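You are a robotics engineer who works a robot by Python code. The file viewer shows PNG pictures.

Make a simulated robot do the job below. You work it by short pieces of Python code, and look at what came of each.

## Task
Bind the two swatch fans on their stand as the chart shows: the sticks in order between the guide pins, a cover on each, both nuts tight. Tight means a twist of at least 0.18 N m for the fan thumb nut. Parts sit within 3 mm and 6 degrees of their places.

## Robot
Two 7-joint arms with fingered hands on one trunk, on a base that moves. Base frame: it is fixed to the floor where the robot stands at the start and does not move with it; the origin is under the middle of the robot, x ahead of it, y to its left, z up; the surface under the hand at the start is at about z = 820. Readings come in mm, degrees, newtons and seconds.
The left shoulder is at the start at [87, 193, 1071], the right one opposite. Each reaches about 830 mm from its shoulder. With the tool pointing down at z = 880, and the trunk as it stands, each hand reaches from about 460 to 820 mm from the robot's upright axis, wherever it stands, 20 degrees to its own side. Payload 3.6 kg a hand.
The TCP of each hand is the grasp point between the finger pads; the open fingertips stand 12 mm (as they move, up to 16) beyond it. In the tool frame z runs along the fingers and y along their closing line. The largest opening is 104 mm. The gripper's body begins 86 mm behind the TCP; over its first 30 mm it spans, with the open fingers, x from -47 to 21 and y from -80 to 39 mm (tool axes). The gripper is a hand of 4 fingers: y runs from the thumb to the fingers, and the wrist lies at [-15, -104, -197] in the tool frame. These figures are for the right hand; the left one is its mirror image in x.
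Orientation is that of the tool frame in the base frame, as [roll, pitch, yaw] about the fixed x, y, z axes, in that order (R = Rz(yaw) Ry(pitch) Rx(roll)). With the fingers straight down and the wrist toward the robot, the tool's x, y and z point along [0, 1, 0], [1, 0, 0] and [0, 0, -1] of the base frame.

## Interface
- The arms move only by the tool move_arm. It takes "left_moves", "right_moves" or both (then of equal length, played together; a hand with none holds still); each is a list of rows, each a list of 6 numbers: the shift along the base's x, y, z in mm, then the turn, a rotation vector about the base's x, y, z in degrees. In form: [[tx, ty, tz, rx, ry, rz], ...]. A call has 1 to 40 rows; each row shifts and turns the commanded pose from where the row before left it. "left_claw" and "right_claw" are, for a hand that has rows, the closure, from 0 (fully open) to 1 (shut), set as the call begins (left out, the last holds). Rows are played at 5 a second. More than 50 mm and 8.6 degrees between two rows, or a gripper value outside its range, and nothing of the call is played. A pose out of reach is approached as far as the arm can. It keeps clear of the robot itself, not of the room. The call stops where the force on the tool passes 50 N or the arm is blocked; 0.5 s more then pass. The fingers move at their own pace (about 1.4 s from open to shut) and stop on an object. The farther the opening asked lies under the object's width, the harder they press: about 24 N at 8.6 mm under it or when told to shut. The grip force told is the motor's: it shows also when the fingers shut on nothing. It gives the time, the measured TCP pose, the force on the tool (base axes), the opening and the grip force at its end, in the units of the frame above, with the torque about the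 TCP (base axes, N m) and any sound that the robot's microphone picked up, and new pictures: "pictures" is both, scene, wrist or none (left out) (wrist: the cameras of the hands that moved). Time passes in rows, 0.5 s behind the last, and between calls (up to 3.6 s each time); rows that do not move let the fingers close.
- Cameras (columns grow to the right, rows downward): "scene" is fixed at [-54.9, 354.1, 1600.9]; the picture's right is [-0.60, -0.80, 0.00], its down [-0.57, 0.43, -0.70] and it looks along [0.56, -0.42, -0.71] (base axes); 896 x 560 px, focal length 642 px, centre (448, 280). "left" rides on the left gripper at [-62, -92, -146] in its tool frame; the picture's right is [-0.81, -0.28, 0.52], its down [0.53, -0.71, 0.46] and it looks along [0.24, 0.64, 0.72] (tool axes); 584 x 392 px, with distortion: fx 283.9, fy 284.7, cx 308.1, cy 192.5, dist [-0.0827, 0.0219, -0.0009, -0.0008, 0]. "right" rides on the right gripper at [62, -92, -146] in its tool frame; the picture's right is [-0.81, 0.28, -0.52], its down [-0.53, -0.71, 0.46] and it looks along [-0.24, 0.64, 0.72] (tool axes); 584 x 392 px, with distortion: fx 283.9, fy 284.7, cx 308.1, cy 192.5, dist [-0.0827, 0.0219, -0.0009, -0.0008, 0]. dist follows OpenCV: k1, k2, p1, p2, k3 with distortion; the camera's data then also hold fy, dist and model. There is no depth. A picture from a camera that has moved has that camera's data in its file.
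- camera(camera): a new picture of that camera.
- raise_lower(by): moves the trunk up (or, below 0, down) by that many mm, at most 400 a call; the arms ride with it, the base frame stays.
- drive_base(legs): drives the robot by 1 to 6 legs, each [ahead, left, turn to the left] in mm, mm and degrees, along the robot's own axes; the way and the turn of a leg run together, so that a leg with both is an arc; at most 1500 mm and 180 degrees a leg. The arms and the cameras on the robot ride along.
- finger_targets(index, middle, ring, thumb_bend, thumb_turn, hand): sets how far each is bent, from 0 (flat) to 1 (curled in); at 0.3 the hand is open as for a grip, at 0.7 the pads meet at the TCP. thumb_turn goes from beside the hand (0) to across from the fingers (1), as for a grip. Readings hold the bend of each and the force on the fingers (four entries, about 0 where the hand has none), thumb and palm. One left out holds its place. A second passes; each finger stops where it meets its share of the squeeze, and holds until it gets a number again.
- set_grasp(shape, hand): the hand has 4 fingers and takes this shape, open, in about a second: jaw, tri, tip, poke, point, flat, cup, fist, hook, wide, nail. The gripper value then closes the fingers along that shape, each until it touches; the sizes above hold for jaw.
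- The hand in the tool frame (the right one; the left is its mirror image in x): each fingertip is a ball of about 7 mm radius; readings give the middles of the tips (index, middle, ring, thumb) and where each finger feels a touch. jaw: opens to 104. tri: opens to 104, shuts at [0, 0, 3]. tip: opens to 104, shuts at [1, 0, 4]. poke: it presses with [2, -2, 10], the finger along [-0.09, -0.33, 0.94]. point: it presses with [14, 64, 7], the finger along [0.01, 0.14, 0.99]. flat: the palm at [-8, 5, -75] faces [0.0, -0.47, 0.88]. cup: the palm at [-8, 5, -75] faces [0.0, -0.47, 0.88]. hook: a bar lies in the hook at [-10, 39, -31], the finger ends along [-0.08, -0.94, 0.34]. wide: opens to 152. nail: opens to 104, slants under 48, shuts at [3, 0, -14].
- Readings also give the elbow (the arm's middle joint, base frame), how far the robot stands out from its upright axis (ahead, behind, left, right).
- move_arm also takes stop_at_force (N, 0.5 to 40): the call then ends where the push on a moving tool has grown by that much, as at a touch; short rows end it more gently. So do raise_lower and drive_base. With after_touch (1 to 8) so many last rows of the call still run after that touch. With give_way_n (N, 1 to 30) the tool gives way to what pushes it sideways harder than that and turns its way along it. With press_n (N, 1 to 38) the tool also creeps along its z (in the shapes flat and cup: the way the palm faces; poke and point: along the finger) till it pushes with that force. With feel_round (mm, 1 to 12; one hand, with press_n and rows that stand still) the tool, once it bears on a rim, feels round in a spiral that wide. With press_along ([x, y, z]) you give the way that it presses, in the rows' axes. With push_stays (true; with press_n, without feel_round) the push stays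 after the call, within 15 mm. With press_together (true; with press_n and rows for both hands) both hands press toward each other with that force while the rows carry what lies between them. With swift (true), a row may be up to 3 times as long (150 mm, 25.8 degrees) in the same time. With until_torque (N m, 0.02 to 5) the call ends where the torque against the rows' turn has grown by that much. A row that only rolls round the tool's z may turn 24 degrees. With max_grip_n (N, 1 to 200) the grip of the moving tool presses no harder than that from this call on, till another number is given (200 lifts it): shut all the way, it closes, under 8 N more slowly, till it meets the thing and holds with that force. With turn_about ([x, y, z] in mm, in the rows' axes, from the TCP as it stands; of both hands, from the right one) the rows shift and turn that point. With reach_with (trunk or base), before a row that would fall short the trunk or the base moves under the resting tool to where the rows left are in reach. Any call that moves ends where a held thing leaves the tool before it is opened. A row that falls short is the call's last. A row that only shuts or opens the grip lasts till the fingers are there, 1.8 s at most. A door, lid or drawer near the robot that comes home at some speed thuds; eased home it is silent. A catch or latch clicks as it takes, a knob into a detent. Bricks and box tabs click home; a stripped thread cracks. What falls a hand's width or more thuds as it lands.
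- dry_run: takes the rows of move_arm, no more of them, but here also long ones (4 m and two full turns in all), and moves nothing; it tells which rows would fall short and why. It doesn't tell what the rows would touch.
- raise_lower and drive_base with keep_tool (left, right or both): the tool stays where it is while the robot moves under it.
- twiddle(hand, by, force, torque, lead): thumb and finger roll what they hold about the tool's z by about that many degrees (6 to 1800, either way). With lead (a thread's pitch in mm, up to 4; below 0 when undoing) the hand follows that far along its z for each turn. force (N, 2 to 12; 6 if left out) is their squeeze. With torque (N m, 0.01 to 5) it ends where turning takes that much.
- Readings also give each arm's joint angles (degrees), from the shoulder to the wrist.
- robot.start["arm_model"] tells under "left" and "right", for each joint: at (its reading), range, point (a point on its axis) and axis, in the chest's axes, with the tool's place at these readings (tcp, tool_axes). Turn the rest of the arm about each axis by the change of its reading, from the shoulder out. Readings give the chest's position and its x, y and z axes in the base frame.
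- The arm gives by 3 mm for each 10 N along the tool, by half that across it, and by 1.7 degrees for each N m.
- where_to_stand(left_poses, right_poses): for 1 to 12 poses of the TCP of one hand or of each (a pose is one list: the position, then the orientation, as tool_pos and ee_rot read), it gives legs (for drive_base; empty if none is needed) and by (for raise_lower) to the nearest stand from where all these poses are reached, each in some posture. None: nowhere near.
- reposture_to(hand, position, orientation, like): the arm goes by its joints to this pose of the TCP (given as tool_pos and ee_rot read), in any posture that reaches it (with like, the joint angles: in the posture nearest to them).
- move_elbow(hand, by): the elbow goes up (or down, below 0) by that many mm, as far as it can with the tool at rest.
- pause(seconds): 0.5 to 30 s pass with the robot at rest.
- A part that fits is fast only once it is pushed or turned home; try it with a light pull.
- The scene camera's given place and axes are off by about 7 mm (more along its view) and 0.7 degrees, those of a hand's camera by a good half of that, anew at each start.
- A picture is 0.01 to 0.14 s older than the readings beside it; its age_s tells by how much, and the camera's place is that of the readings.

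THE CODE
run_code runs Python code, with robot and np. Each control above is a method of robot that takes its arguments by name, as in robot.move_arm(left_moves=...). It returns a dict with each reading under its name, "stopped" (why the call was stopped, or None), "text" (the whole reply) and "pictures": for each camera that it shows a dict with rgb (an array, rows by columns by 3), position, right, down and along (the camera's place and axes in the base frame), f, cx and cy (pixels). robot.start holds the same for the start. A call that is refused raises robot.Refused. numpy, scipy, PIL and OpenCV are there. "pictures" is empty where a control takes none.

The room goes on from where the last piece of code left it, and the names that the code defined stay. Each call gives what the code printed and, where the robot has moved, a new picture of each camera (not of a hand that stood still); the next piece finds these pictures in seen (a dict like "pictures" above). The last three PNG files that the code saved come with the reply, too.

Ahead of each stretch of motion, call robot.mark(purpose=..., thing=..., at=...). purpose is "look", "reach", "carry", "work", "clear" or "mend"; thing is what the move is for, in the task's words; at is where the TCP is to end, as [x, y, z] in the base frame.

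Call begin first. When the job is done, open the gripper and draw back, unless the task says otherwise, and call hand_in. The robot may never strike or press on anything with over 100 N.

Request:
begin()

```text
The code runs in /workdir/runs/start0.
t: 0.0
left_tool_pos: [491.1, 312.5, 1087.9]
left_ee_rot: [180.0, 0.0, 90.0]
left_ft_force: [0.3, 0.2, -0.4]
left_wrist_torque: [0.02, -0.03, 0.01]
left_width: 103.5
left_grasp_force: 0.1
left_shape: jaw
left_bend: [0.3, 0.3, 0.3, 0.3, 0.97]
left_finger forces: [0.0, 0.1, 0.0, 0.0, 0.1, 0.0]
left_fingertips: [[-6.1, 57.8, 3.1], [11.1, 58.9, 4.1], [28.2, 60.5, 0.2], [-0.1, -59.1, 2.3]]
left_joint angles: [109.7, 57.4, -24.0, 110.0, 71.0, -115.2, 33.1]
left_elbow: [267.3, 446.7, 1052.0]
right_tool_pos: [445.7, -188.9, 1119.8]
right_ee_rot: [-180.0, -0.1, 90.1]
right_ft_force: [-1.0, -0.3, -0.1]
right_wrist_torque: [0.04, 0.0, 0.01]
right_width: 103.7
right_grasp_force: 0.1
right_shape: jaw
right_bend: [0.3, 0.3, 0.3, 0.3, 0.97]
right_finger forces: [0.0, 0.0, 0.0, 0.0, 0.1, 0.0]
right_fingertips: [[6.6, 58.4, 3.3], [-10.8, 59.3, 3.6], [-27.5, 59.1, 0.3], [0.0, -58.7, 1.9]]
right_joint angles: [28.4, 134.0, 39.2, 119.2, 112.7, -65.4, 53.9]
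right_elbow: [131.5, -405.0, 1299.4]
trunk travel left (down, up): [-300.0, 236.0]
robot x, y, heading: [0.1, -2.1, -0.1]
stands out: [567.0, 284.0, 527.0, 481.0]
chest position: [70.5, 1.3, 1082.3]
chest axes: [[0.8266, 0.0, -0.5628], [0.0, 1.0, 0.0], [0.5628, 0.0, 0.8266]]
at 0 s; pictures: scene, right, left
```

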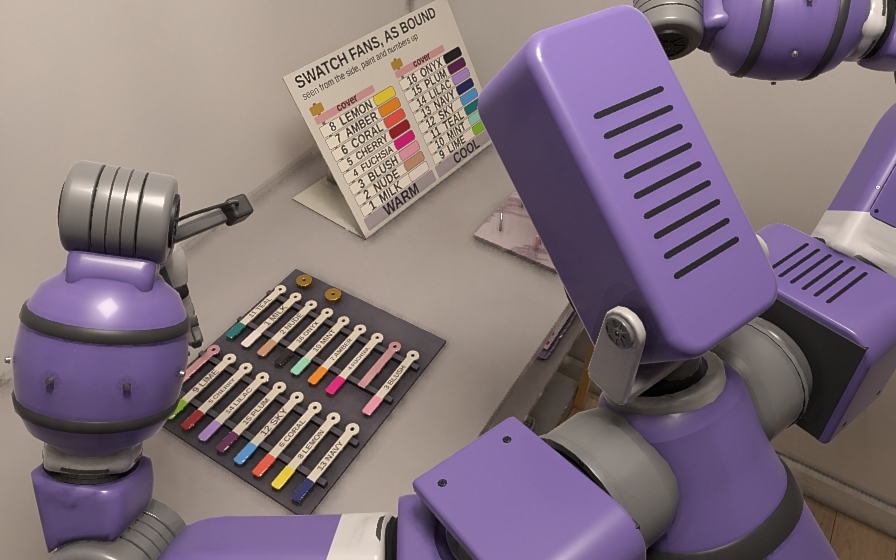

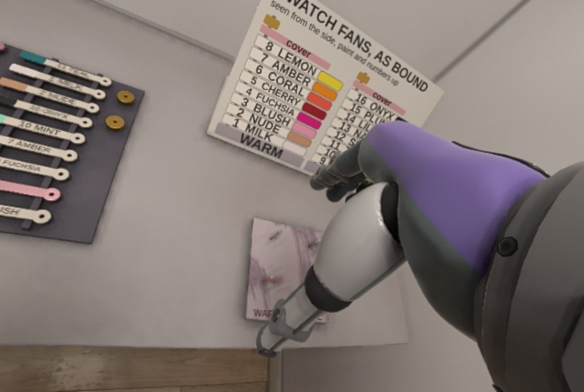

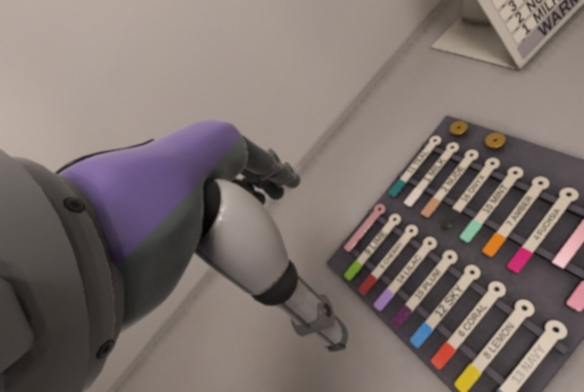

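```python
import numpy as np, cv2, json
from PIL import Image
S=robot.start
print(S.keys())
for k,v in S['pictures'].items():
    print(k,{a:(b if a!='rgb' else b.shape) for a,b in v.items()})
print(S['arm_model'])
def save(rgb,name,box=None,s=3):
    im=Image.fromarray(rgb)
    if box: im=im.crop(box)
    im=im.resize((int(im.width*s),int(im.height*s)),Image.LANCZOS)
    im.save(name)
P0=S['pictures']
save(P0['scene']['rgb'],'a.png',(150,250,460,530),4)
save(P0['scene']['rgb'],'b.png',(270,0,600,290),4)
save(P0['right']['rgb'],'c.png',None,2.5)
```

```text
dict_keys(['stopped', 'text', 't', 'left_tool_pos', 'left_ee_rot', 'left_ft_force', 'left_wrist_torque', 'left_width', 'left_grasp_force', 'left_shape', 'left_bend', 'left_finger forces', 'left_fingertips', 'left_joint angles', 'left_elbow', 'right_tool_pos', 'right_ee_rot', 'right_ft_force', 'right_wrist_torque', 'right_width', 'right_grasp_force', 'right_shape', 'right_bend', 'right_finger forces', 'right_fingertips', 'right_joint angles', 'right_elbow', 'trunk travel left (down, up)', 'robot x, y, heading', 'stands out', 'chest position', 'chest axes', 'pictures', 'arm_model'])
scene {'position': array([ -54.9,  354.1, 1600.9]), 'right': array([-0.5995, -0.8004,  0.    ]), 'down': array([-0.5686,  0.4259, -0.7038]), 'along': array([ 0.5633, -0.4219, -0.7104]), 'f': 641.7, 'cx': 448.0, 'cy': 280.0, 'age_s': 0.078, 'rgb': (560, 896, 3)}
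right {'position': array([ 354.2, -128.4, 1265.5]), 'right': array([ 0.2759, -0.8098,  0.5179]), 'down': array([-0.7117, -0.5342, -0.456 ]), 'along': array([ 0.646 , -0.2427, -0.7238]), 'f': 283.9, 'cx': 308.1, 'cy': 192.5, 'fy': 284.7, 'dist': array([-0.0827,  0.0219, -0.0009, -0.0008,  0.    ]), 'model': 'radial', 'age_s': 0.033, 'rgb': (392, 584, 3)}
left {'position': array([ 399.7,  249.4, 1233.7]), 'right': array([-0.2758, -0.8105, -0.5167]), 'down': array([-0.7131,  0.5329, -0.4554]), 'along': array([ 0.6445,  0.2428, -0.725 ]), 'f': 283.9, 'cx': 308.1, 'cy': 192.5, 'fy': 284.7, 'dist': array([-0.0827,  0.0219, -0.0009, -0.0008,  0.    ]), 'model': 'radial', 'age_s': 0.039, 'rgb': (392, 584, 3)}
{'left': {'at': [109.68, 57.38, -24.05, 110.01, 71.01, -115.17, 33.13], 'range': [[-66.0, 170.0], [-23.0, 147.0], [-147.0, 147.0], [2.0, 144.0], [-164.0, 164.0], [-115.0, 115.0], [-172.0, 172.0]], 'point': [[20.0, 124.6, 0.0], [20.0, 192.6, 0.0], [67.5, 271.4, 17.0], [178.8, 449.0, 85.1], [178.2, 424.3, 178.5], [147.1, 327.4, 345.9], [199.2, 327.4, 328.2]], 'axis': [[0.0, -1.0, 0.0], [-0.3368, 0.0, 0.9416], [-0.5076, -0.8423, -0.1815], [0.8615, -0.4923, -0.1247], [0.159, 0.4947, -0.8544], [-0.1757, -0.8374, -0.5175], [-0.9469, 0.0, 0.3215]], 'slides': [False, False, False, False, False, False, False], 'tcp': [344.4, 312.4, 241.6], 'tool_axes': [[0.0, 1.0, 0.0], [0.8266, 0.0001, 0.5627], [0.5627, 0.0, -0.8266]]}, 'right': {'at': [28.4, 133.97, 39.23, 119.18, 112.68, -65.36, 53.85], 'range': [[-66.0, 170.0], [-23.0, 147.0], [-147.0, 147.0], [2.0, 144.0], [-164.0, 164.0], [-115.0, 115.0], [-172.0, 172.0]], 'point': [[20.0, -124.6, 0.0], [20.0, -192.6, 0.0], [-10.9, -260.0, 57.2], [-69.5, -404.4, 212.9], [-19.0, -348.8, 273.9], [92.0, -205.0, 347.0], [144.0, -205.0, 329.3]], 'axis':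 [[0.0, -1.0, 0.0], [-0.8796, 0.0, -0.4757], [-0.3302, -0.7197, 0.6107], [-0.8215, 0.5377, 0.1895], [0.5668, 0.7343, 0.3736], [0.2598, -0.5896, 0.7648], [0.9469, 0.0003, -0.3214]], 'slides': [False, False, False, False, False, False, False], 'tcp': [289.3, -189.9, 242.7], 'tool_axes': [[-0.0004, 1.0, -0.0002], [0.8266, 0.0005, 0.5628], [0.5628, 0.0, -0.8266]]}}
at 0 s; pictures: a.png, b.png, c.png
```

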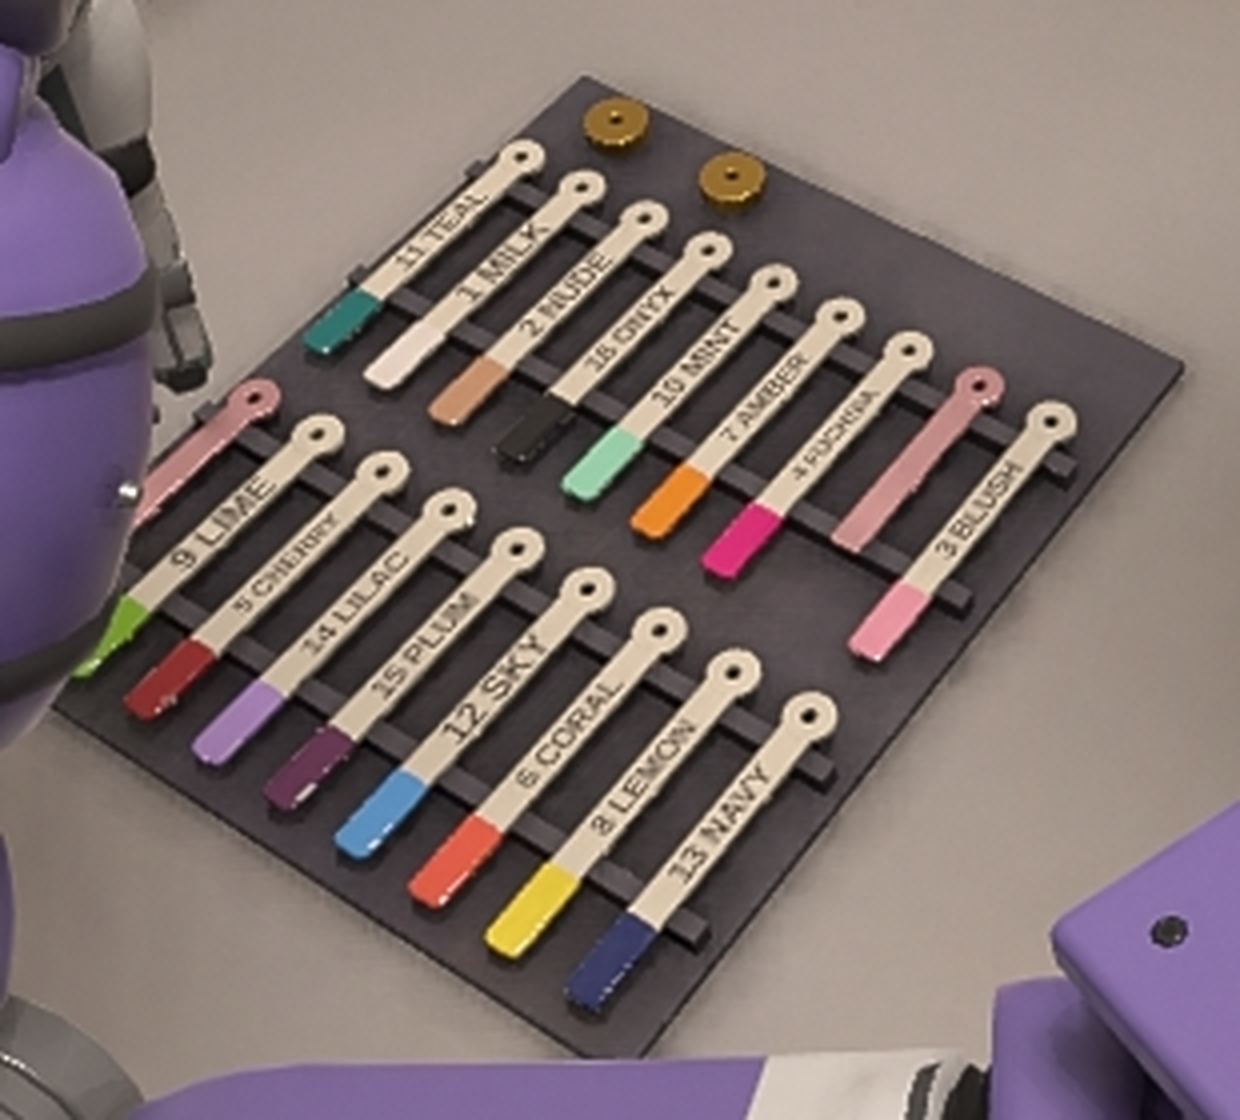

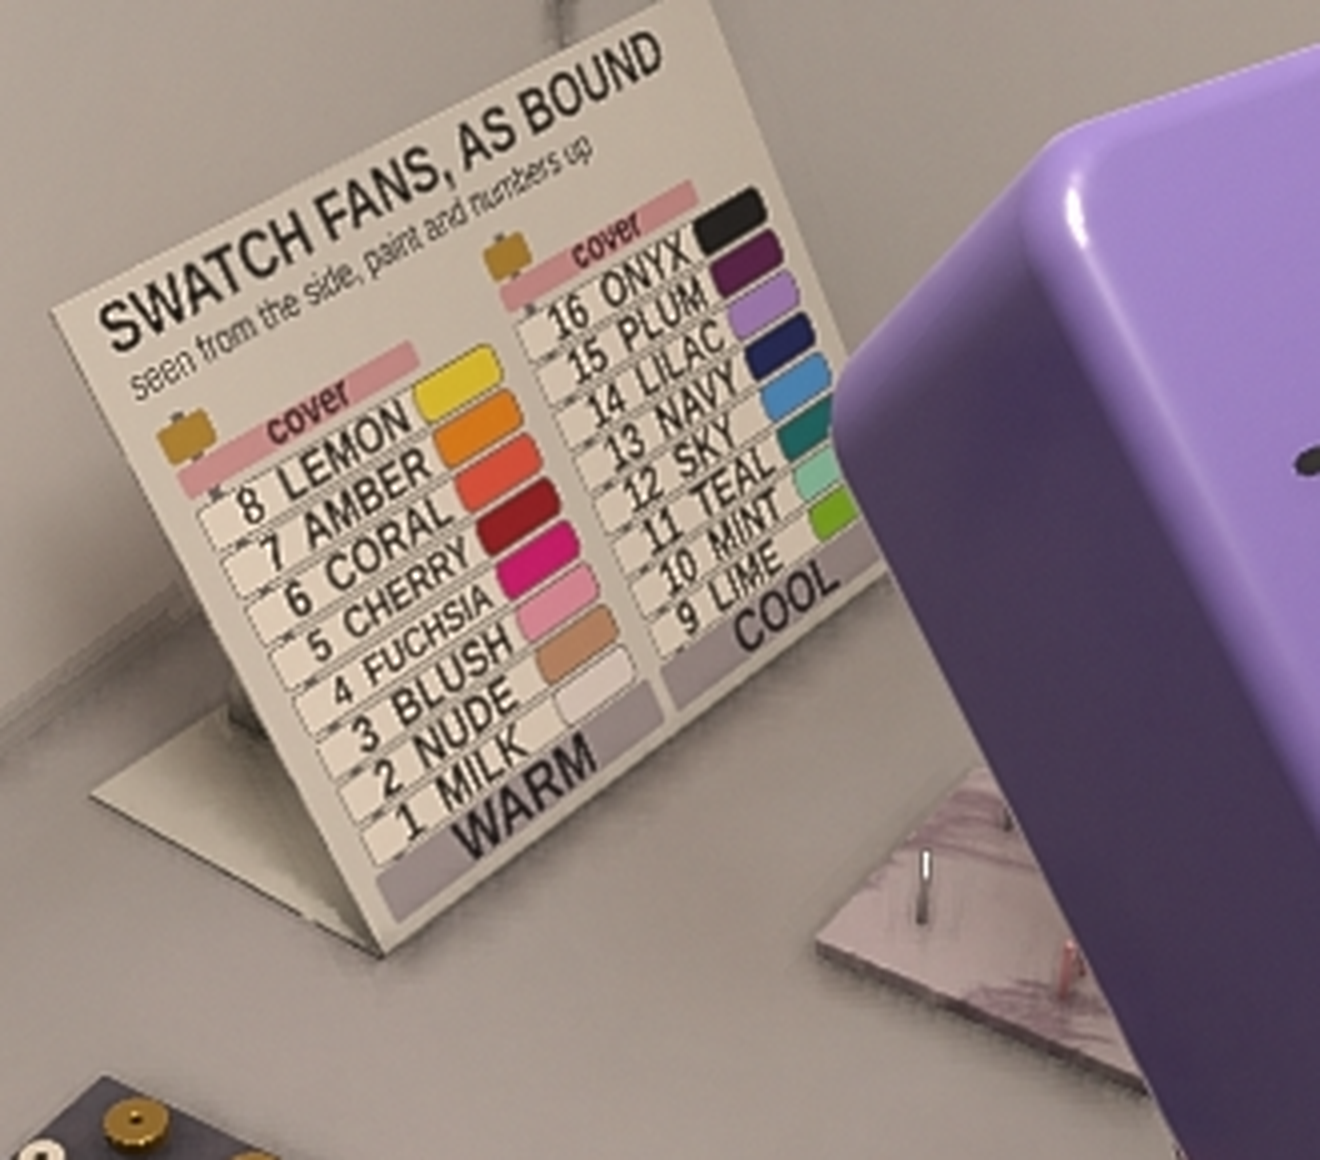

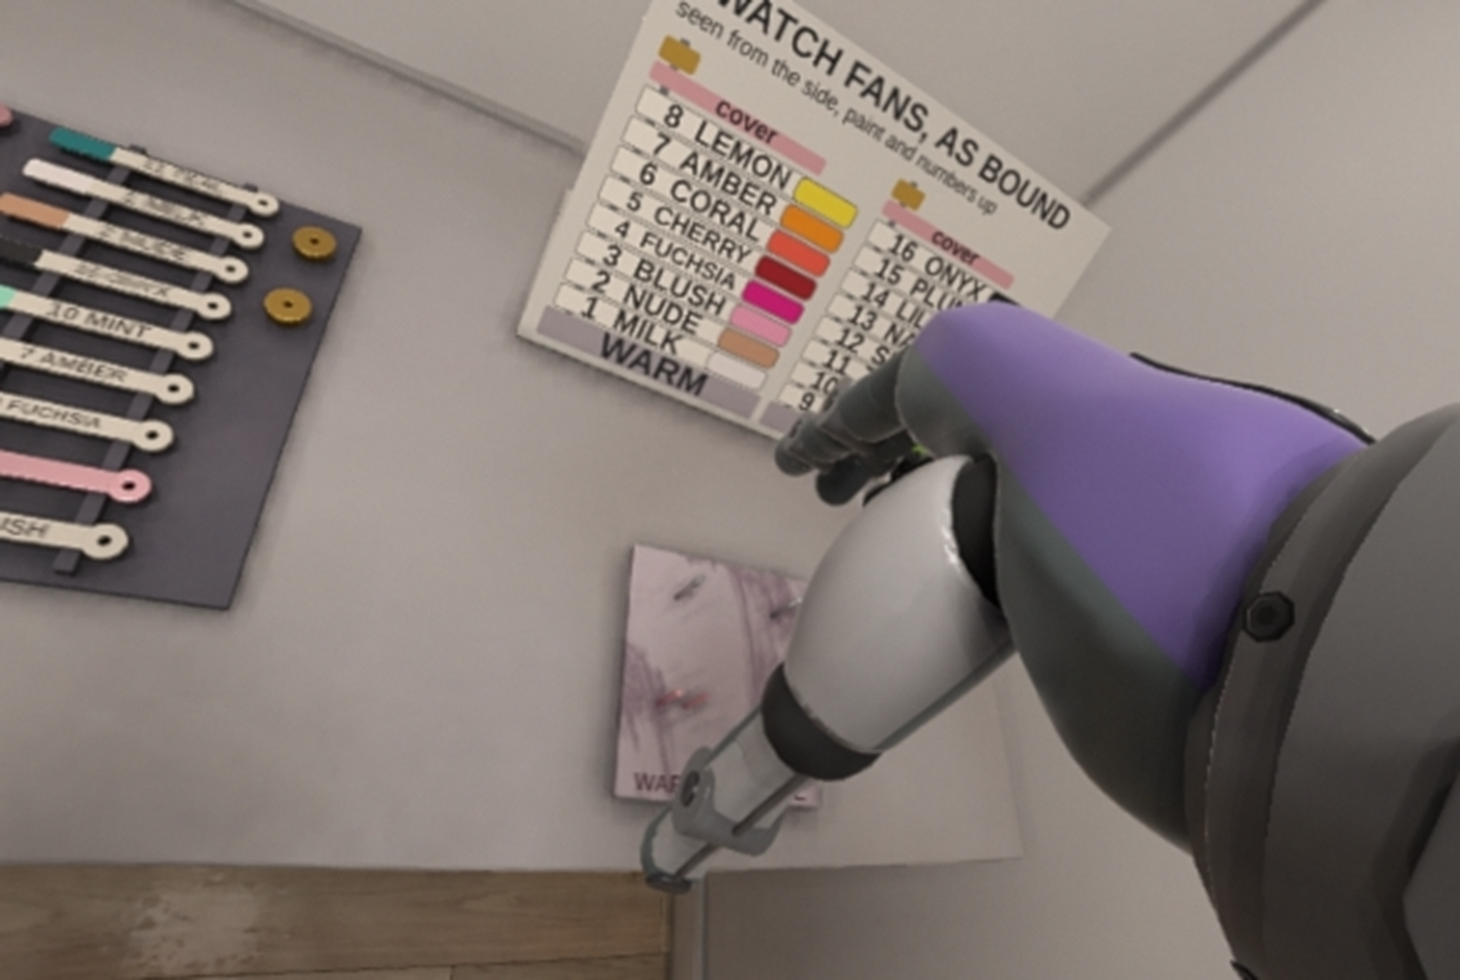

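```python
from scipy.spatial.transform import Rotation as Rot
def camK(c):
    K=np.array([[c['f'],0,c['cx']],[0,c.get('fy',c['f']),c['cy']],[0,0,1.]])
    D=np.array(c.get('dist',np.zeros(5)),float)
    return K,D
def camR(c):
    R=np.array([c['right'],c['down'],c['along']],float)
    U,_,Vt=np.linalg.svd(R); return U@Vt
def proj(c,P):
    P=np.asarray(P,float); sh=P.shape[:-1]; P=P.reshape(-1,3)
    K,D=camK(c); X=(P-c['position'])@camR(c).T
    x=X[:,0]/X[:,2]; y=X[:,1]/X[:,2]; r2=x*x+y*y
    rad=1+D[0]*r2+D[1]*r2*r2+D[4]*r2**3
    xd=x*rad+2*D[2]*x*y+D[3]*(r2+2*x*x); yd=y*rad+D[2]*(r2+2*y*y)+2*D[3]*x*y
    uv=np.stack([K[0,0]*xd+K[0,2],K[1,1]*yd+K[1,2]],-1)
    uv[X[:,2]<=0]=-1e4
    return uv.reshape(sh+(2,))
def ray(c,uv):
    K,D=camK(c); uv=np.asarray(uv,float).reshape(-1,1,2)
    n=cv2.undistortPointsIter(uv,K,D,None,None,(cv2.TERM_CRITERIA_COUNT|cv2.TERM_CRITERIA_EPS,50,1e-9)).reshape(-1,2)
    d=np.c_[n,np.ones(len(n))]@camR(c)
    return d/np.linalg.norm(d,axis=1)[:,None]
def onz(c,uv,z):
    d=ray(c,uv); t=(z-c['position'][2])/d[:,2]
    return np.squeeze(c['position']+d*t[:,None])
def tri(obs):
    A=np.zeros((3,3)); b=np.zeros(3)
    for c,uv in obs:
        d=ray(c,uv)[0]; M=np.eye(3)-np.outer(d,d); A+=M; b+=M@c['position']
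    P=np.linalg.solve(A,b)
    return P,[np.round(proj(c,P)-uv,2) for c,uv in obs]
def top(c,x0,x1,y0,y1,z,s=2,grid=50,name=None):
    # picture up = +x, right = -y
    xs=x1-(np.arange(int((x1-x0)*s))+.5)/s; ys=y1-(np.arange(int((y1-y0)*s))+.5)/s
    X,Y=np.meshgrid(xs,ys,indexing='ij')
    uv=proj(c,np.stack([X,Y,np.full_like(X,z)],-1)).astype(np.float32)
    im=cv2.remap(c['rgb'],uv[...,0],uv[...,1],cv2.INTER_CUBIC)
    im=np.ascontiguousarray(im)
    if grid:
        ov=im.copy()
        for x in range(int(np.ceil(x0/grid)*grid),int(x1)+1,grid):
            r=int((x1-x)*s); cv2.line(ov,(0,r),(im.shape[1],r),(0,255,255),1); cv2.putText(im,str(x),(2,r-2),0,.45,(255,255,0),1);cv2.putText(ov,str(x),(2,r-2),0,.45,(255,255,0),1)
        for y in range(int(np.ceil(y0/grid)*grid),int(y1)+1,grid):
            q=int((y1-y)*s); cv2.line(ov,(q,0),(q,im.shape[0]),(0,255,255),1); cv2.putText(im,str(y),(q+2,12),0,.45,(255,255,0),1);cv2.putText(ov,str(y),(q+2,12),0,.45,(255,255,0),1)
        im=cv2.addWeighted(im,.7,ov,.3,0)
    if name: Image.fromarray(im).save(name)
    return im
for k,n in (('scene','a.png'),('left','b.png'),('right','c.png')):
    top(P0[k],300,850,-400,450,820,1.6,50,n)
```

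```text
at 0 s; pictures: a.png, b.png, c.png
```

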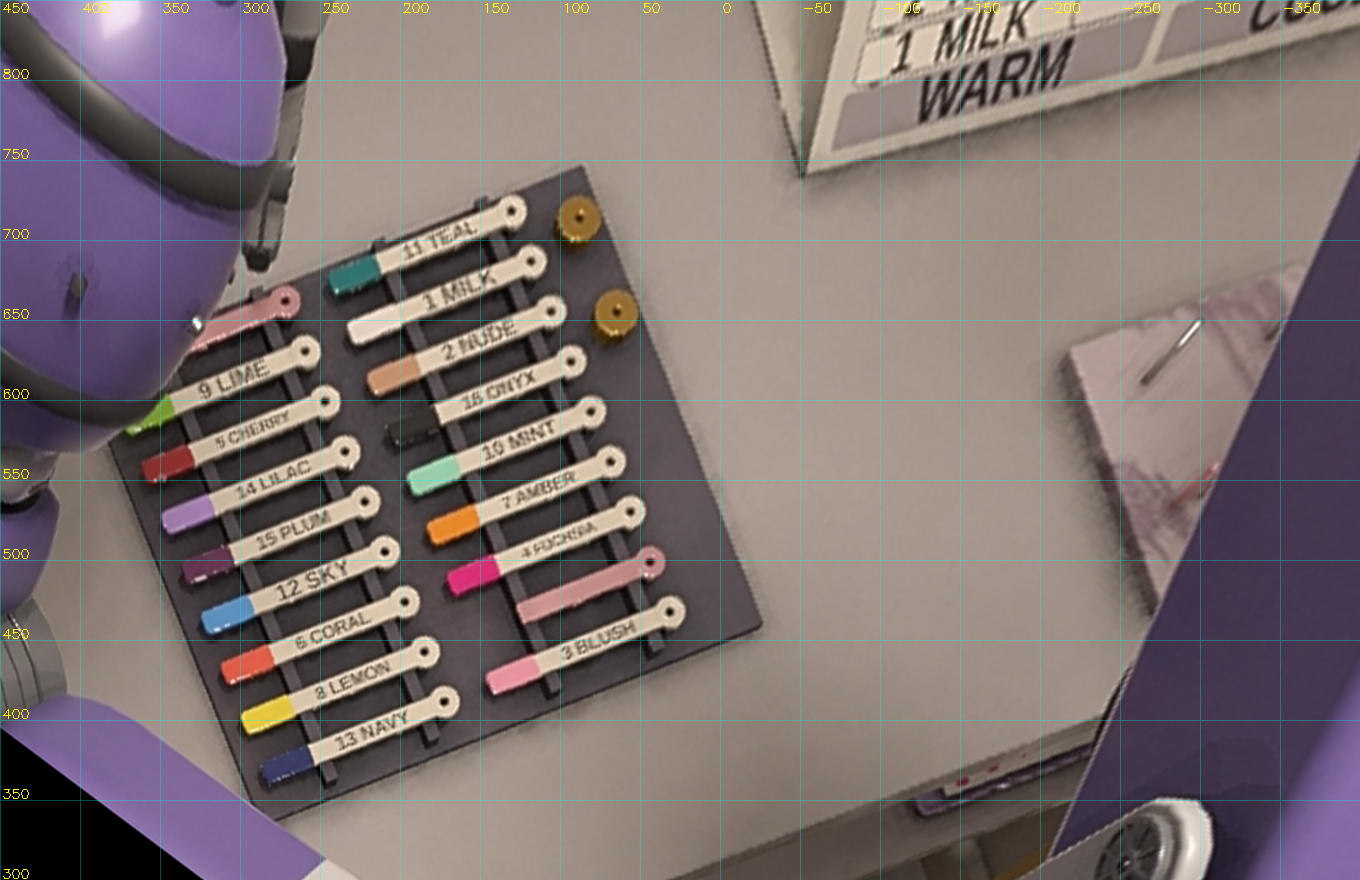

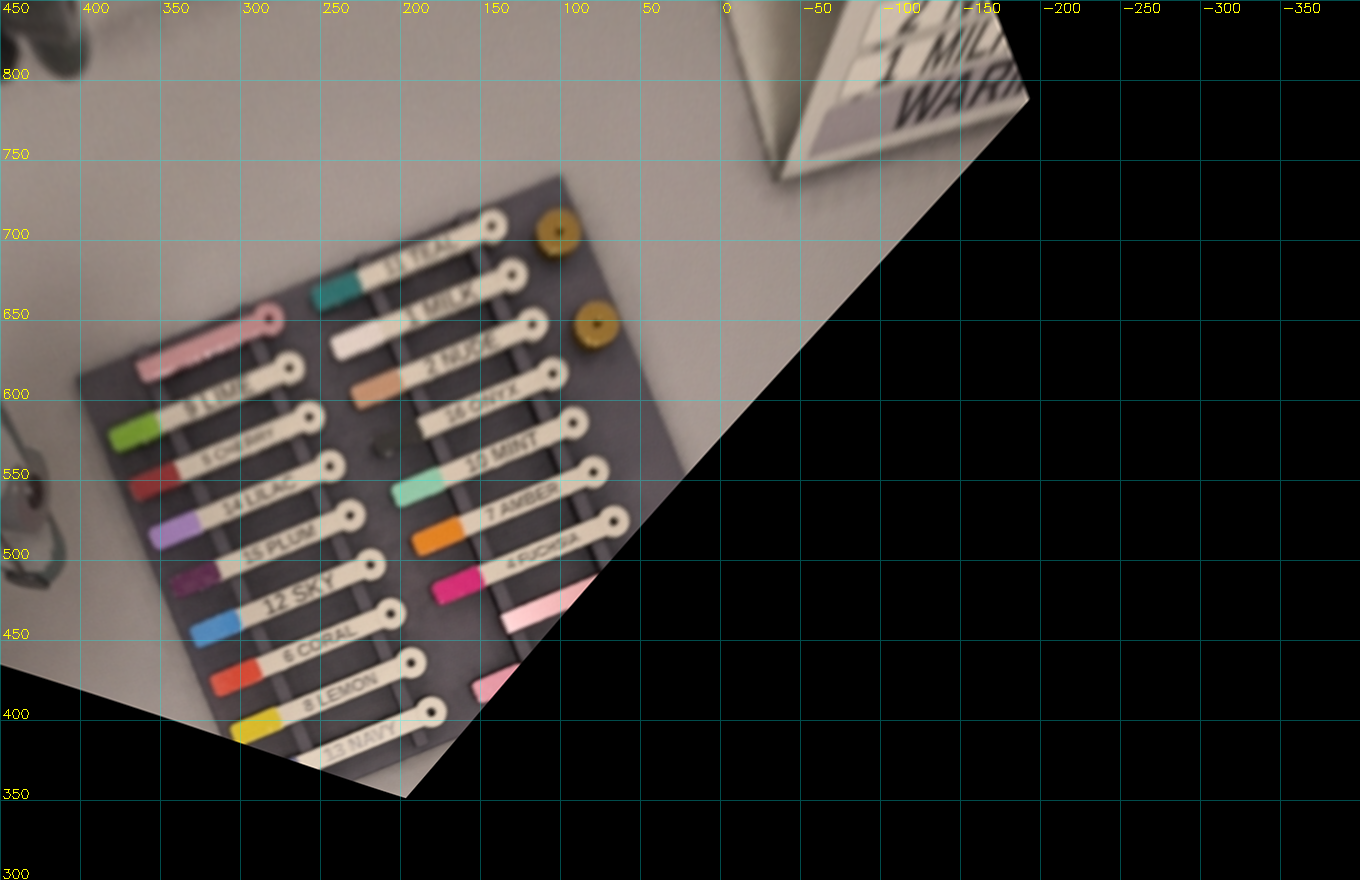

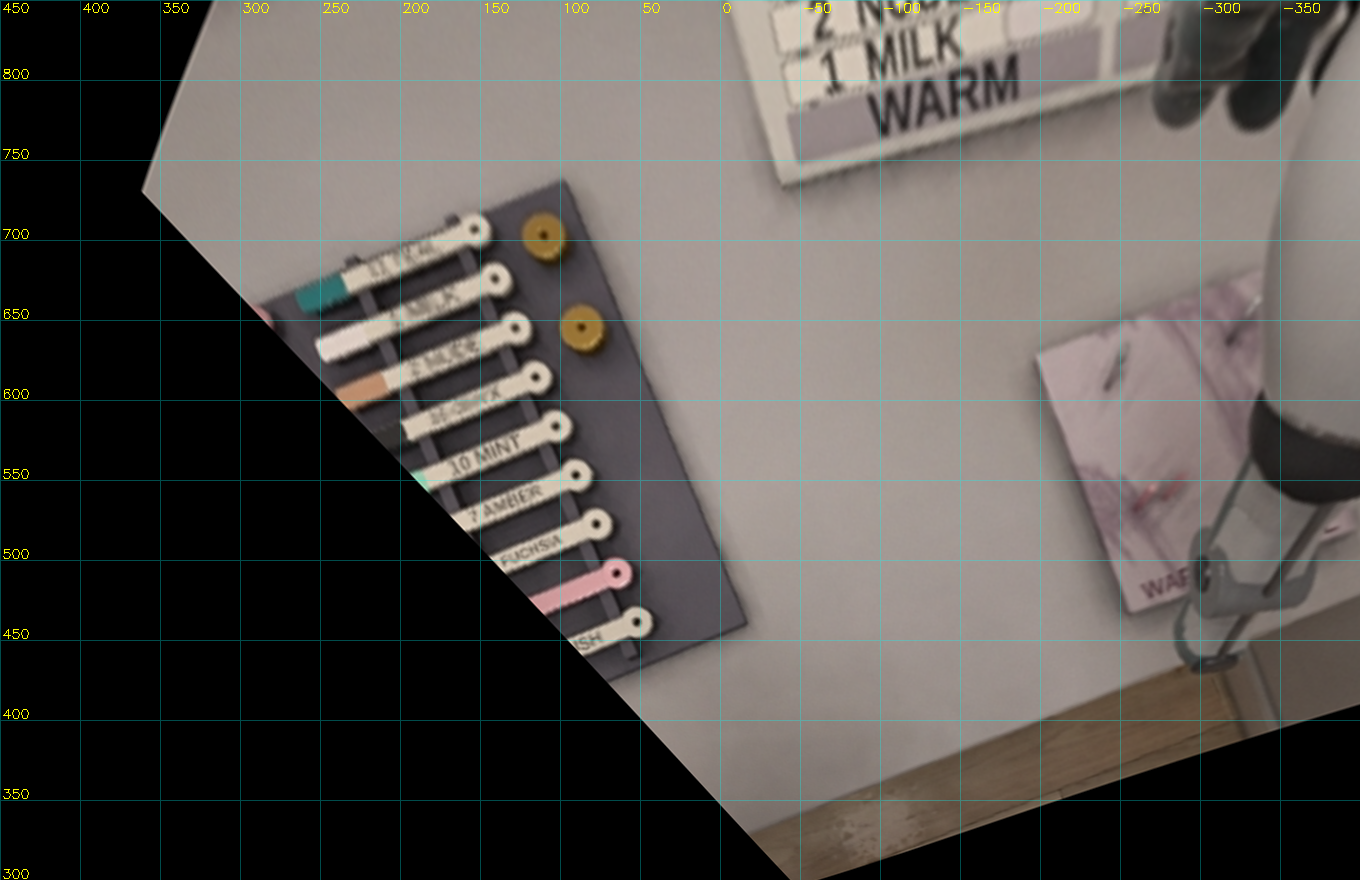

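```python
a=np.radians(21.6); e1=np.array([np.cos(a),np.sin(a),0]); e2=np.array([-np.sin(a),np.cos(a),0])
matp=[[695,180,833],[448,82,833],[638,315,833],[392,215,833]]
stp=[[575,-262,845],[600,-330,845]]
poses=[p+[180,0,111.6] for p in matp]+[p+[180,0,201.6-360] for p in stp]
for h in ('left','right'):
    try:
        r=robot.where_to_stand(**{h+'_poses':poses}); print(h,r['text'] if r else r)
    except Exception as e: print(h,e)
print([m for m in dir(robot) if not m.startswith('_')])
save(P0['right']['rgb'],'a.png',(235,205,345,335),9)
save(P0['scene']['rgb'],'b.png',(465,180,565,280),10)
```

```text
left legs: [[150.0, -300.0, 0.0], [0.0, 0.0, -15.0]]
by: 100.0
right legs: [[75.0, -75.0, 0.0], [0.0, 0.0, 30.0]]
by: -100.0
['Refused', 'start']
at 0 s; pictures: scene, a.png, b.png
```

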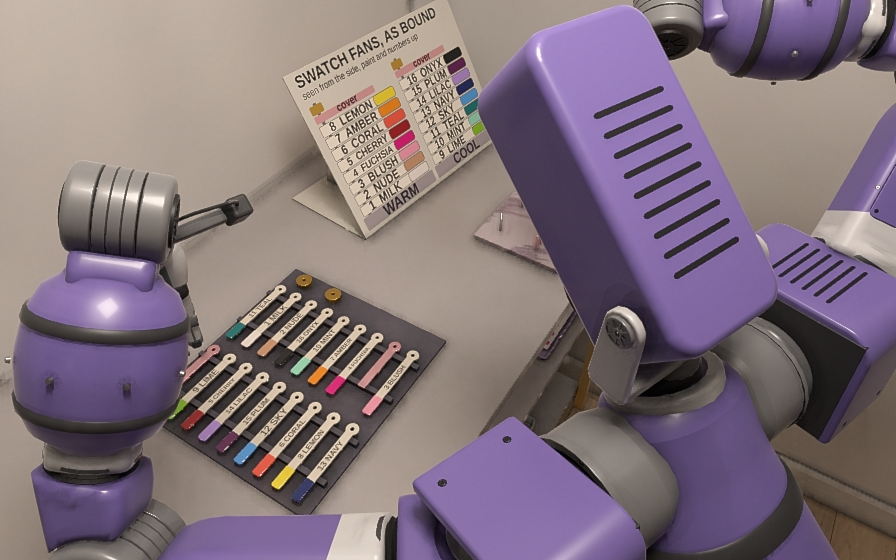

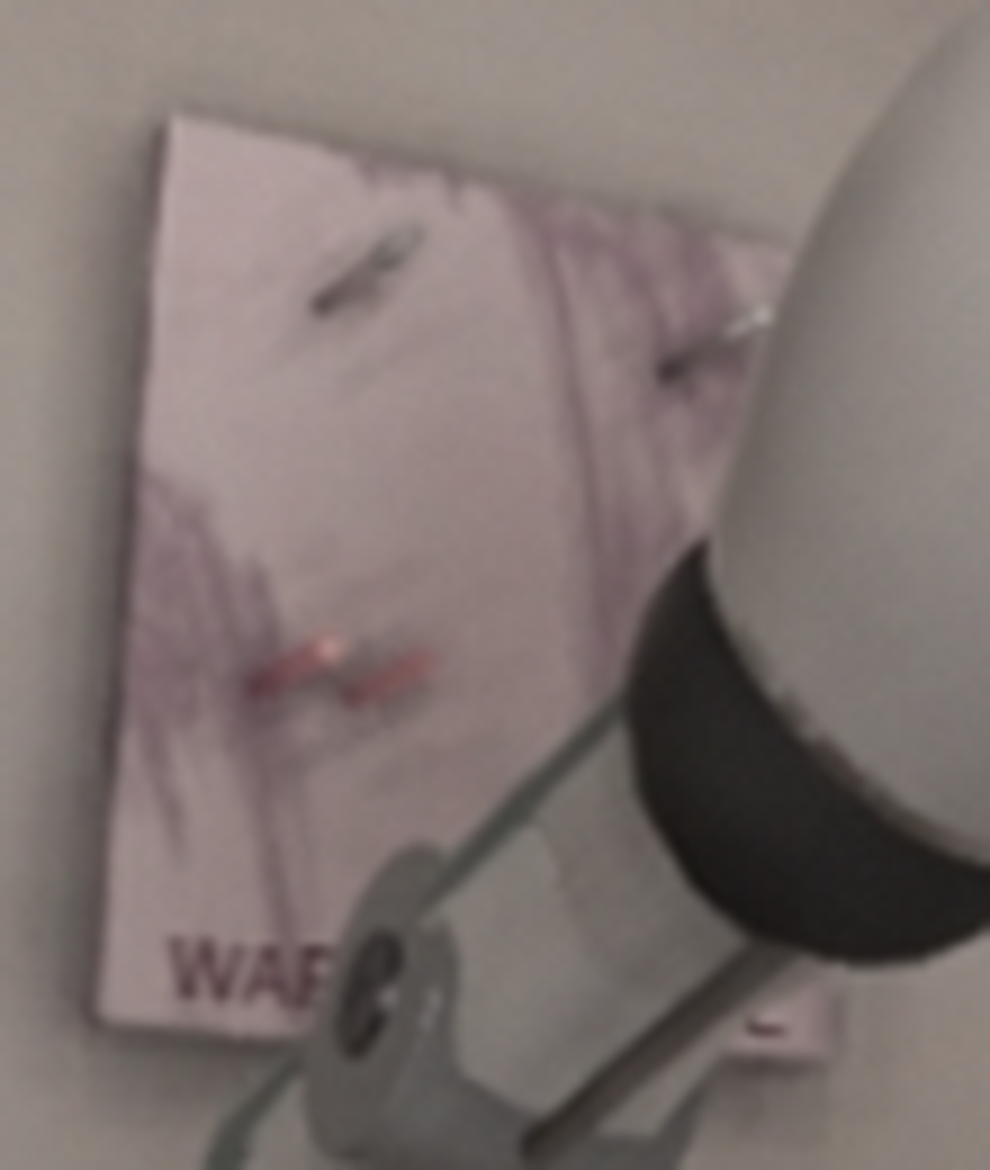

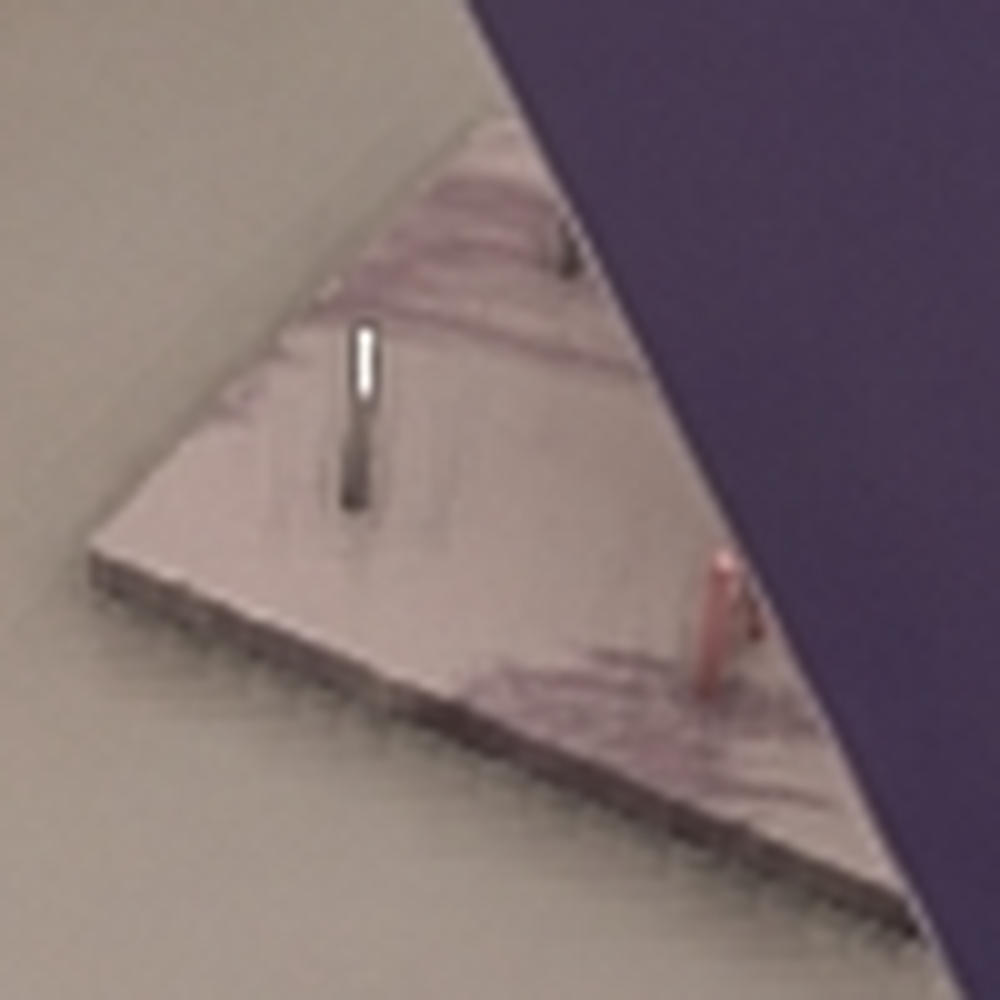

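```python
c=P0['right']
def tf(p): return np.round([np.dot(p,e1),np.dot(p,e2),p[2]],1)
for uv in [(268,350),(268,390),(281,350),(281,390)]: print('floor',tf(onz(c,uv,0)))
for uv in [(408,343),(400,290),(0,344),(250,347)]: print('table',tf(onz(c,uv,820)))
print('chart',tf(onz(c,(207,133),820)))
c=P0['scene']
for uv in [(770,480),(896,535),(800,500)]: print('floor scene',tf(onz(c,uv,0)))
print(tri([(P0['scene'],(500.5,230.6)),(P0['right'],(235+318/9,205+305/9))]))
print(tri([(P0['scene'],(501.6,212.2)),(P0['right'],(235+420/9,205+232/9))]))
print(tri([(P0['scene'],(535.5,249.3)),(P0['right'],(235+255/9,205+690/9))]))
print(tri([(P0['scene'],(537.4,235.3)),(P0['right'],(235+335/9,205+645/9))]))
print(tri([(P0['scene'],(521.8,207.3)),(P0['right'],(235+665/9,205+375/9))]))
AM=S['arm_model']
def fk(h,q,full=False):
    m=AM[h]; T=np.eye(4); pts=[]
    for i in range(7):
        ax=np.array(m['axis'][i]); ax=ax/np.linalg.norm(ax); p=np.array(m['point'][i])
        pts.append(T[:3,:3]@p+T[:3,3])
        R=Rot.from_rotvec(ax*np.radians(q[i]-m['at'][i])).as_matrix()
        Ti=np.eye(4); Ti[:3,:3]=R; Ti[:3,3]=p-R@p; T=T@Ti
    p=T[:3,:3]@np.array(m['tcp'])+T[:3,3]; R=T[:3,:3]@np.array(m['tool_axes']).T
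    return (p,R,np.array(pts)) if full else (p,R)
C0=np.array(S['chest position']); CR0=np.array(S['chest axes']).T
for h in ('left','right'):
    p,R,pts=fk(h,S[h+'_joint angles'],True); print(C0+CR0@p, np.round(C0+pts@CR0.T))
```

```text
floor [ 316.8 -815.7    0. ]
floor [ 166.5 -818.9    0. ]
floor [ 315.7 -878.3    0. ]
floor [ 162.1 -878.3    0. ]
table [ 297.  -762.6  820. ]
table [ 405.7 -767.5  820. ]
table [ 299.9 -137.   820. ]
table [ 298.8 -419.8  820. ]
chart [ 669.4 -307.6  820. ]
floor scene [-222.  -810.5    0. ]
floor scene [-525.7 -822.2    0. ]
floor scene [-301.6 -793.2    0. ]
(array([ 581.36671403, -234.0781795 ,  858.10491574]), [array([-1.96, -1.24]), array([-0.2,  2.5])])
(array([ 581.09994762, -234.36336342,  899.40742879]), [array([-1.49, -1.05]), array([-0.24,  2.03])])
(array([ 513.68271822, -254.44782651,  851.21362807]), [array([-2.94, -1.02]), array([0.39, 3.54])])
(array([ 513.69121961, -254.44418267,  883.53621372]), [array([-3.06, -1.12]), array([0.38, 3.85])])
(array([ 602.82384621, -301.86927531,  864.21603482]), [array([-2.13, -1.24]), array([-0.07,  2.61])])
[ 491.02605454  314.02582973 1088.52233608] [[  87.  126. 1071.]
 [  87.  194. 1071.]
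 [ 136.  273. 1058.]
 [ 266.  450. 1052.]
 [ 318.  426. 1130.]
 [ 387.  329. 1286.]
 [ 420.  329. 1242.]]
[ 446.05038116 -188.69831412 1119.79442962] [[  87. -123. 1071.]
 [  87. -191. 1071.]
 [  94. -259. 1136.]
 [ 133. -403. 1297.]
 [ 209. -347. 1319.]
 [ 342. -204. 1317.]
 [ 375. -204. 1273.]]
at 0 s; pictures: none, as the robot has not moved
```

```python
from scipy.optimize import least_squares
def rotv(ax,a):
    x,y,z=ax; c,s=np.cos(a),np.sin(a); C=1-c
    return np.array([[c+x*x*C,x*y*C-z*s,x*z*C+y*s],[y*x*C+z*s,c+y*y*C,y*z*C-x*s],[z*x*C-y*s,z*y*C+x*s,c+z*z*C]])
AMn={h:dict(ax=np.array(AM[h]['axis'])/np.linalg.norm(AM[h]['axis'],axis=1)[:,None],pt=np.array(AM[h]['point']),at=np.array(AM[h]['at']),rg=np.array(AM[h]['range']),tcp=np.array(AM[h]['tcp']),R=np.array(AM[h]['tool_axes']).T) for h in AM}
def fkj(h,q):
    m=AMn[h]; R=np.eye(3); t=np.zeros(3); P=[];A=[]
    for i in range(7):
        P.append(R@m['pt'][i]+t); A.append(R@m['ax'][i])
        Ri=rotv(m['ax'][i],np.radians(q[i]-m['at'][i])); t=t+R@(m['pt'][i]-Ri@m['pt'][i]); R=R@Ri
    p=R@m['tcp']+t; P=np.array(P);A=np.array(A)
    J=np.vstack([np.cross(A,p-P).T,A.T*200])*np.pi/180
    return p,R@m['R'],P,J
def ik(h,p,R,q0,it=40):
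    m=AMn[h]; mid=m['rg'].mean(1); hf=(m['rg'][:,1]-m['rg'][:,0])/2; q=np.array(q0,float)
    for k in range(it):
        pp,RR,P,J=fkj(h,q)
        e=np.r_[p-pp,Rot.from_matrix(R@RR.T).as_rotvec()*200]
        Jp=J.T@np.linalg.inv(J@J.T+0.05*np.eye(6))
        u=(q-mid)/hf; g=-u**5*12
        dq=Jp@e+((np.eye(7)-Jp@J)@g if k<it-5 else 0)
        n=np.abs(dq).max(); 
        if n>15: dq*=15/n
        q=np.clip(q+dq,m['rg'][:,0],m['rg'][:,1])
    pp,RR,P,J=fkj(h,q); e=np.r_[p-pp,Rot.from_matrix(R@RR.T).as_rotvec()*200]
    return q,np.linalg.norm(e),P
def Rdown(yaw): return Rot.from_euler('xyz',[180,0,yaw],degrees=True).as_matrix()
def tochest(p,R,base,C=C0-np.array([0,0,0]),CR=CR0):
    Rb=rotv([0,0,1],np.radians(base[2])); c=np.array([base[0],base[1],0])+Rb@C; Rc=Rb@CR
    return Rc.T@(np.array(p)-c),Rc.T@R
def test(h,base,C=C0,CR=CR0,verbose=False):
    q=np.array(S[h+'_joint angles']) if h=='left' else np.array([60,50,0,90,0,-40,0.])
    seq=[([448,82,835],111.6),([695,180,835],111.6),([638,315,835],111.6),([392,215,835],111.6),([520,0,900],140),([550,-150,900],170),([575,-255,835],201.6),([600,-325,835],201.6),([600,-325,900],201.6)]
    out=[]
    for p,y in seq:
        pc,Rc=tochest(p,Rdown(y),base,C,CR); q,e,P=ik(h,pc,Rc,q)
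        m=AMn[h]; mg=np.minimum(q-m['rg'][:,0],m['rg'][:,1]-q)
        out.append((e,mg.min()))
        if verbose: print(p,y,np.round(q),round(e,1),np.round(CR@P[3]+C),np.round(CR@P[5]+C))
    out=np.array(out); return out[:,0].max(),out[:,1].min()
for h in ('left','right'):
  print(h)
  for lat in ([-200,-300,-400] if h=='left' else [100,0,-100]):
    for dep in (0,50):
      s=''
      for hd in (-20,0,20,40):
        b=dep*e1+lat*e2; r=test(h,(b[0],b[1],hd)); s+=' | hd %d err %.0f marg %.0f'%(hd,*r)
      print(lat,dep,s)
```

```text
left
-200 0  | hd -20 err 172 marg 0 | hd 0 err 158 marg 0 | hd 20 err 340 marg 0 | hd 40 err 478 marg 0
-200 50  | hd -20 err 250 marg 0 | hd 0 err 178 marg 0 | hd 20 err 323 marg 0 | hd 40 err 434 marg 0
-300 0  | hd -20 err 159 marg 0 | hd 0 err 61 marg 0 | hd 20 err 172 marg 0 | hd 40 err 337 marg 0
-300 50  | hd -20 err 218 marg 0 | hd 0 err 158 marg 0 | hd 20 err 136 marg 0 | hd 40 err 299 marg 0
-400 0  | hd -20 err 113 marg 0 | hd 0 err 23 marg 0 | hd 20 err 11 marg 0 | hd 40 err 187 marg 0
-400 50  | hd -20 err 246 marg 0 | hd 0 err 83 marg 0 | hd 20 err 21 marg 0 | hd 40 err 156 marg 0
right
100 0  | hd -20 err 341 marg 0 | hd 0 err 683 marg 0 | hd 20 err 41 marg 0 | hd 40 err 49 marg 0
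100 50  | hd -20 err 202 marg 0 | hd 0 err 38 marg 0 | hd 20 err 46 marg 0 | hd 40 err 125 marg 0
0 0  | hd -20 err 387 marg 0 | hd 0 err 743 marg 0 | hd 20 err 0 marg 5 | hd 40 err 45 marg 0
0 50  | hd -20 err 343 marg 0 | hd 0 err 110 marg 0 | hd 20 err 12 marg 0 | hd 40 err 111 marg 0
-100 0  | hd -20 err 528 marg 0 | hd 0 err 813 marg 0 | hd 20 err 49 marg 0 | hd 40 err 4 marg 0
-100 50  | hd -20 err 450 marg 0 | hd 0 err 303 marg 0 | hd 20 err 2 marg 0 | hd 40 err 45 marg 0
at 0 s; pictures: none, as the robot has not moved
```

```python
np.set_printoptions(suppress=True,linewidth=160)
for h,lat,dep,hd in [('right',0,0,20),('right',-50,0,28),('right',-30,30,25),('left',-400,0,10),('left',-450,0,15)]:
    b=dep*e1+lat*e2; print(h,lat,dep,hd); test(h,(b[0],b[1],hd),verbose=True)
```

```text
right 0 0 20
[448, 82, 835] 111.6 [  83.   35.  -56.  136.   32. -109.   69.] 0.0 [ 301. -352.  908.] [ 345.  -94. 1032.]
[695, 180, 835] 111.6 [106.  17. -62.  66.  40. -73.  41.] 0.0 [ 381. -257.  986.] [ 611.  -87. 1032.]
[638, 315, 835] 111.6 [113.  -5. -72.  46.  41. -70.  50.] 0.0 [ 391. -136. 1017.] [ 603.   60. 1032.]
[392, 215, 835] 111.6 [124.  13. -97. 120.  50. -95. 106.] 0.0 [ 398. -231. 1064.] [ 338.   50. 1032.]
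[520, 0, 900] 140 [115.  68. -74. 126.  74. -66.  31.] 0.0 [ 230. -470. 1056.] [ 406. -243. 1097.]
[550, -150, 900] 170 [103.  84. -62. 104. 114. -69. -43.] 0.0 [ 148. -499. 1062.] [ 426. -427. 1097.]
[575, -255, 835] 201.6 [ 96.  75. -60.  72. 119. -94. -95.] 0.0 [ 187. -486. 1035.] [ 471. -540. 1032.]
[600, -325, 835] 201.6 [ 105.   69.  -66.   48.  115. -105. -110.] 0.0 [ 218. -474. 1037.] [ 471. -615. 1032.]
[600, -325, 900] 201.6 [ 118.   70.  -73.   48.  116. -110. -106.] 0.0 [ 219. -476. 1066.] [ 471. -615. 1097.]
right -50 0 28
[448, 82, 835] 111.6 [  53.   -1.  -24.  139.  -14. -115.   20.] 40.3 [ 211. -172.  784.] [ 333.  -91. 1034.]
[695, 180, 835] 111.6 [ 89.   8. -26.  73.  11. -87.  28.] 0.0 [ 355. -222.  912.] [ 598. -121. 1032.]
[638, 315, 835] 111.6 [105.  -3. -54.  50.  24. -78.  49.] 0.0 [ 386. -151.  986.] [ 611.   25. 1032.]
[392, 215, 835] 111.6 [123.  13. -96. 118.  51. -99. 111.] 0.0 [ 398. -232. 1059.] [ 347.   52. 1032.]
[520, 0, 900] 140 [114.  73. -73. 133.  69. -68.  41.] 0.0 [ 206. -481. 1059.] [ 374. -248. 1097.]
[550, -150, 900] 170 [104.  95. -67. 115. 114. -62. -37.] 0.0 [  88. -504. 1083.] [ 368. -433. 1097.]
[575, -255, 835] 201.6 [ 94.  90. -68.  87. 128. -83. -92.] 0.0 [ 114. -504. 1069.] [ 397. -551. 1032.]
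[600, -325, 835] 201.6 [  90.   88.  -61.   69.  127.  -93. -104.] 0.0 [ 125. -502. 1062.] [ 386. -624. 1032.]
[600, -325, 900] 201.6 [  95.   88.  -54.   69.  124. -102.  -97.] 0.0 [ 125. -502. 1069.] [ 386. -624. 1097.]
right -30 30 25
[448, 82, 835] 111.6 [  63.   19.  -38.  144.   10. -115.   50.] 59.1 [ 252. -277.  818.] [ 305.  -92. 1035.]
[695, 180, 835] 111.6 [ 95.  20. -48.  81.  29. -85.  43.] 0.0 [ 358. -278.  939.] [ 573. -108. 1032.]
[638, 315, 835] 111.6 [108.   2. -68.  62.  34. -80.  58.] 0.0 [ 390. -178.  993.] [ 578.   39. 1032.]
[392, 215, 835] 111.6 [ 127.   10. -100.  124.   54.  -98.  118.] 0.0 [ 399. -220. 1083.] [ 313.   52. 1032.]
[520, 0, 900] 140 [116.  75. -74. 137.  71. -67.  41.] 0.0 [ 196. -485. 1062.] [ 355. -246. 1097.]
[550, -150, 900] 170 [106.  97. -68. 117. 116. -62. -40.] 0.0 [  80. -504. 1085.] [ 359. -431. 1097.]
[575, -255, 835] 201.6 [ 96.  91. -69.  88. 128. -84. -94.] 0.0 [ 110. -504. 1070.] [ 394. -548. 1032.]
[600, -325, 835] 201.6 [  91.   88.  -62.   70.  127.  -94. -106.] 0.0 [ 125. -502. 1062.] [ 387. -622. 1032.]
[600, -325, 900] 201.6 [  95.   88.  -55.   70.  124. -104.  -99.] 0.0 [ 125. -502. 1070.] [ 387. -622. 1097.]
left -400 0 10
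[448, 82, 835] 111.6 [ 74. 114. -62. 138.  51. -40.  65.] 0.0 [  30.  489. 1160.] [ 270.  388. 1032.]
[695, 180, 835] 111.6 [ 90.  59. -43.  76.  57. -66.  21.] 0.0 [244. 452. 989.] [ 530.  442. 1032.]
[638, 315, 835] 111.6 [ 93.  62. -40.  50.  71. -61. -10.] 0.0 [ 236.  462. 1007.] [ 497.  585. 1032.]
[392, 215, 835] 111.6 [ 77. 122. -74. 116.  94. -21.  12.] 0.0 [  -4.  473. 1181.] [ 238.  529. 1032.]
[520, 0, 900] 140 [ 109.   75.  -67.  140.   57. -105.   96.] 0.0 [ 191.  489. 1054.] [ 342.  246. 1097.]
[550, -150, 900] 170 [ 149.   31. -111.  125.   90. -106.  158.] 0.0 [ 347.  330. 1180.] [ 385.   56. 1097.]
[575, -255, 835] 201.6 [ 154.   -4. -132.   96.  123.  -86.  172.] 18.3 [ 365.  149. 1209.] [ 448.  -64. 1032.]
[600, -325, 835] 201.6 [ 147.  -13. -126.   79.  123.  -95.  172.] 15.5 [ 368.   99. 1171.] [ 460. -138. 1032.]
[600, -325, 900] 201.6 [ 154.  -11. -122.   79.  126. -101.  172.] 7.6 [ 357.  109. 1207.] [ 460. -138. 1097.]
left -450 0 15
[448, 82, 835] 111.6 [ 70. 111. -57. 130.  60. -36.  52.] 0.0 [  47.  493. 1154.] [ 297.  413. 1032.]
[695, 180, 835] 111.6 [ 94.  52. -42.  65.  57. -66.   9.] 0.0 [276. 429. 985.] [ 561.  444. 1032.]
[638, 315, 835] 111.6 [112.  46. -37.  15.  65. -60. -34.] 0.2 [ 318.  404. 1044.] [ 540.  589. 1032.]
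[392, 215, 835] 111.6 [ 78. 114. -70. 105. 104. -27.  -4.] 0.0 [  22.  490. 1152.] [ 277.  556. 1032.]
[520, 0, 900] 140 [  99.   76.  -57.  136.   55. -100.   86.] 0.0 [ 184.  491. 1044.] [ 356.  265. 1097.]
[550, -150, 900] 170 [ 147.   35. -109.  127.   85. -107.  152.] 0.0 [ 341.  349. 1169.] [ 383.   71. 1097.]
[575, -255, 835] 201.6 [ 153.   -0. -129.  101.  117.  -87.  172.] 18.8 [ 369.  169. 1205.] [ 435.  -53. 1032.]
[600, -325, 835] 201.6 [ 149.  -11. -125.   86.  120.  -93.  172.] 14.6 [ 368.  110. 1181.] [ 441. -128. 1032.]
[600, -325, 900] 201.6 [ 155.   -8. -120.   86.  123.  -99.  172.] 6.2 [ 356.  123. 1215.] [ 441. -128. 1097.]
at 0 s; pictures: none, as the robot has not moved
```

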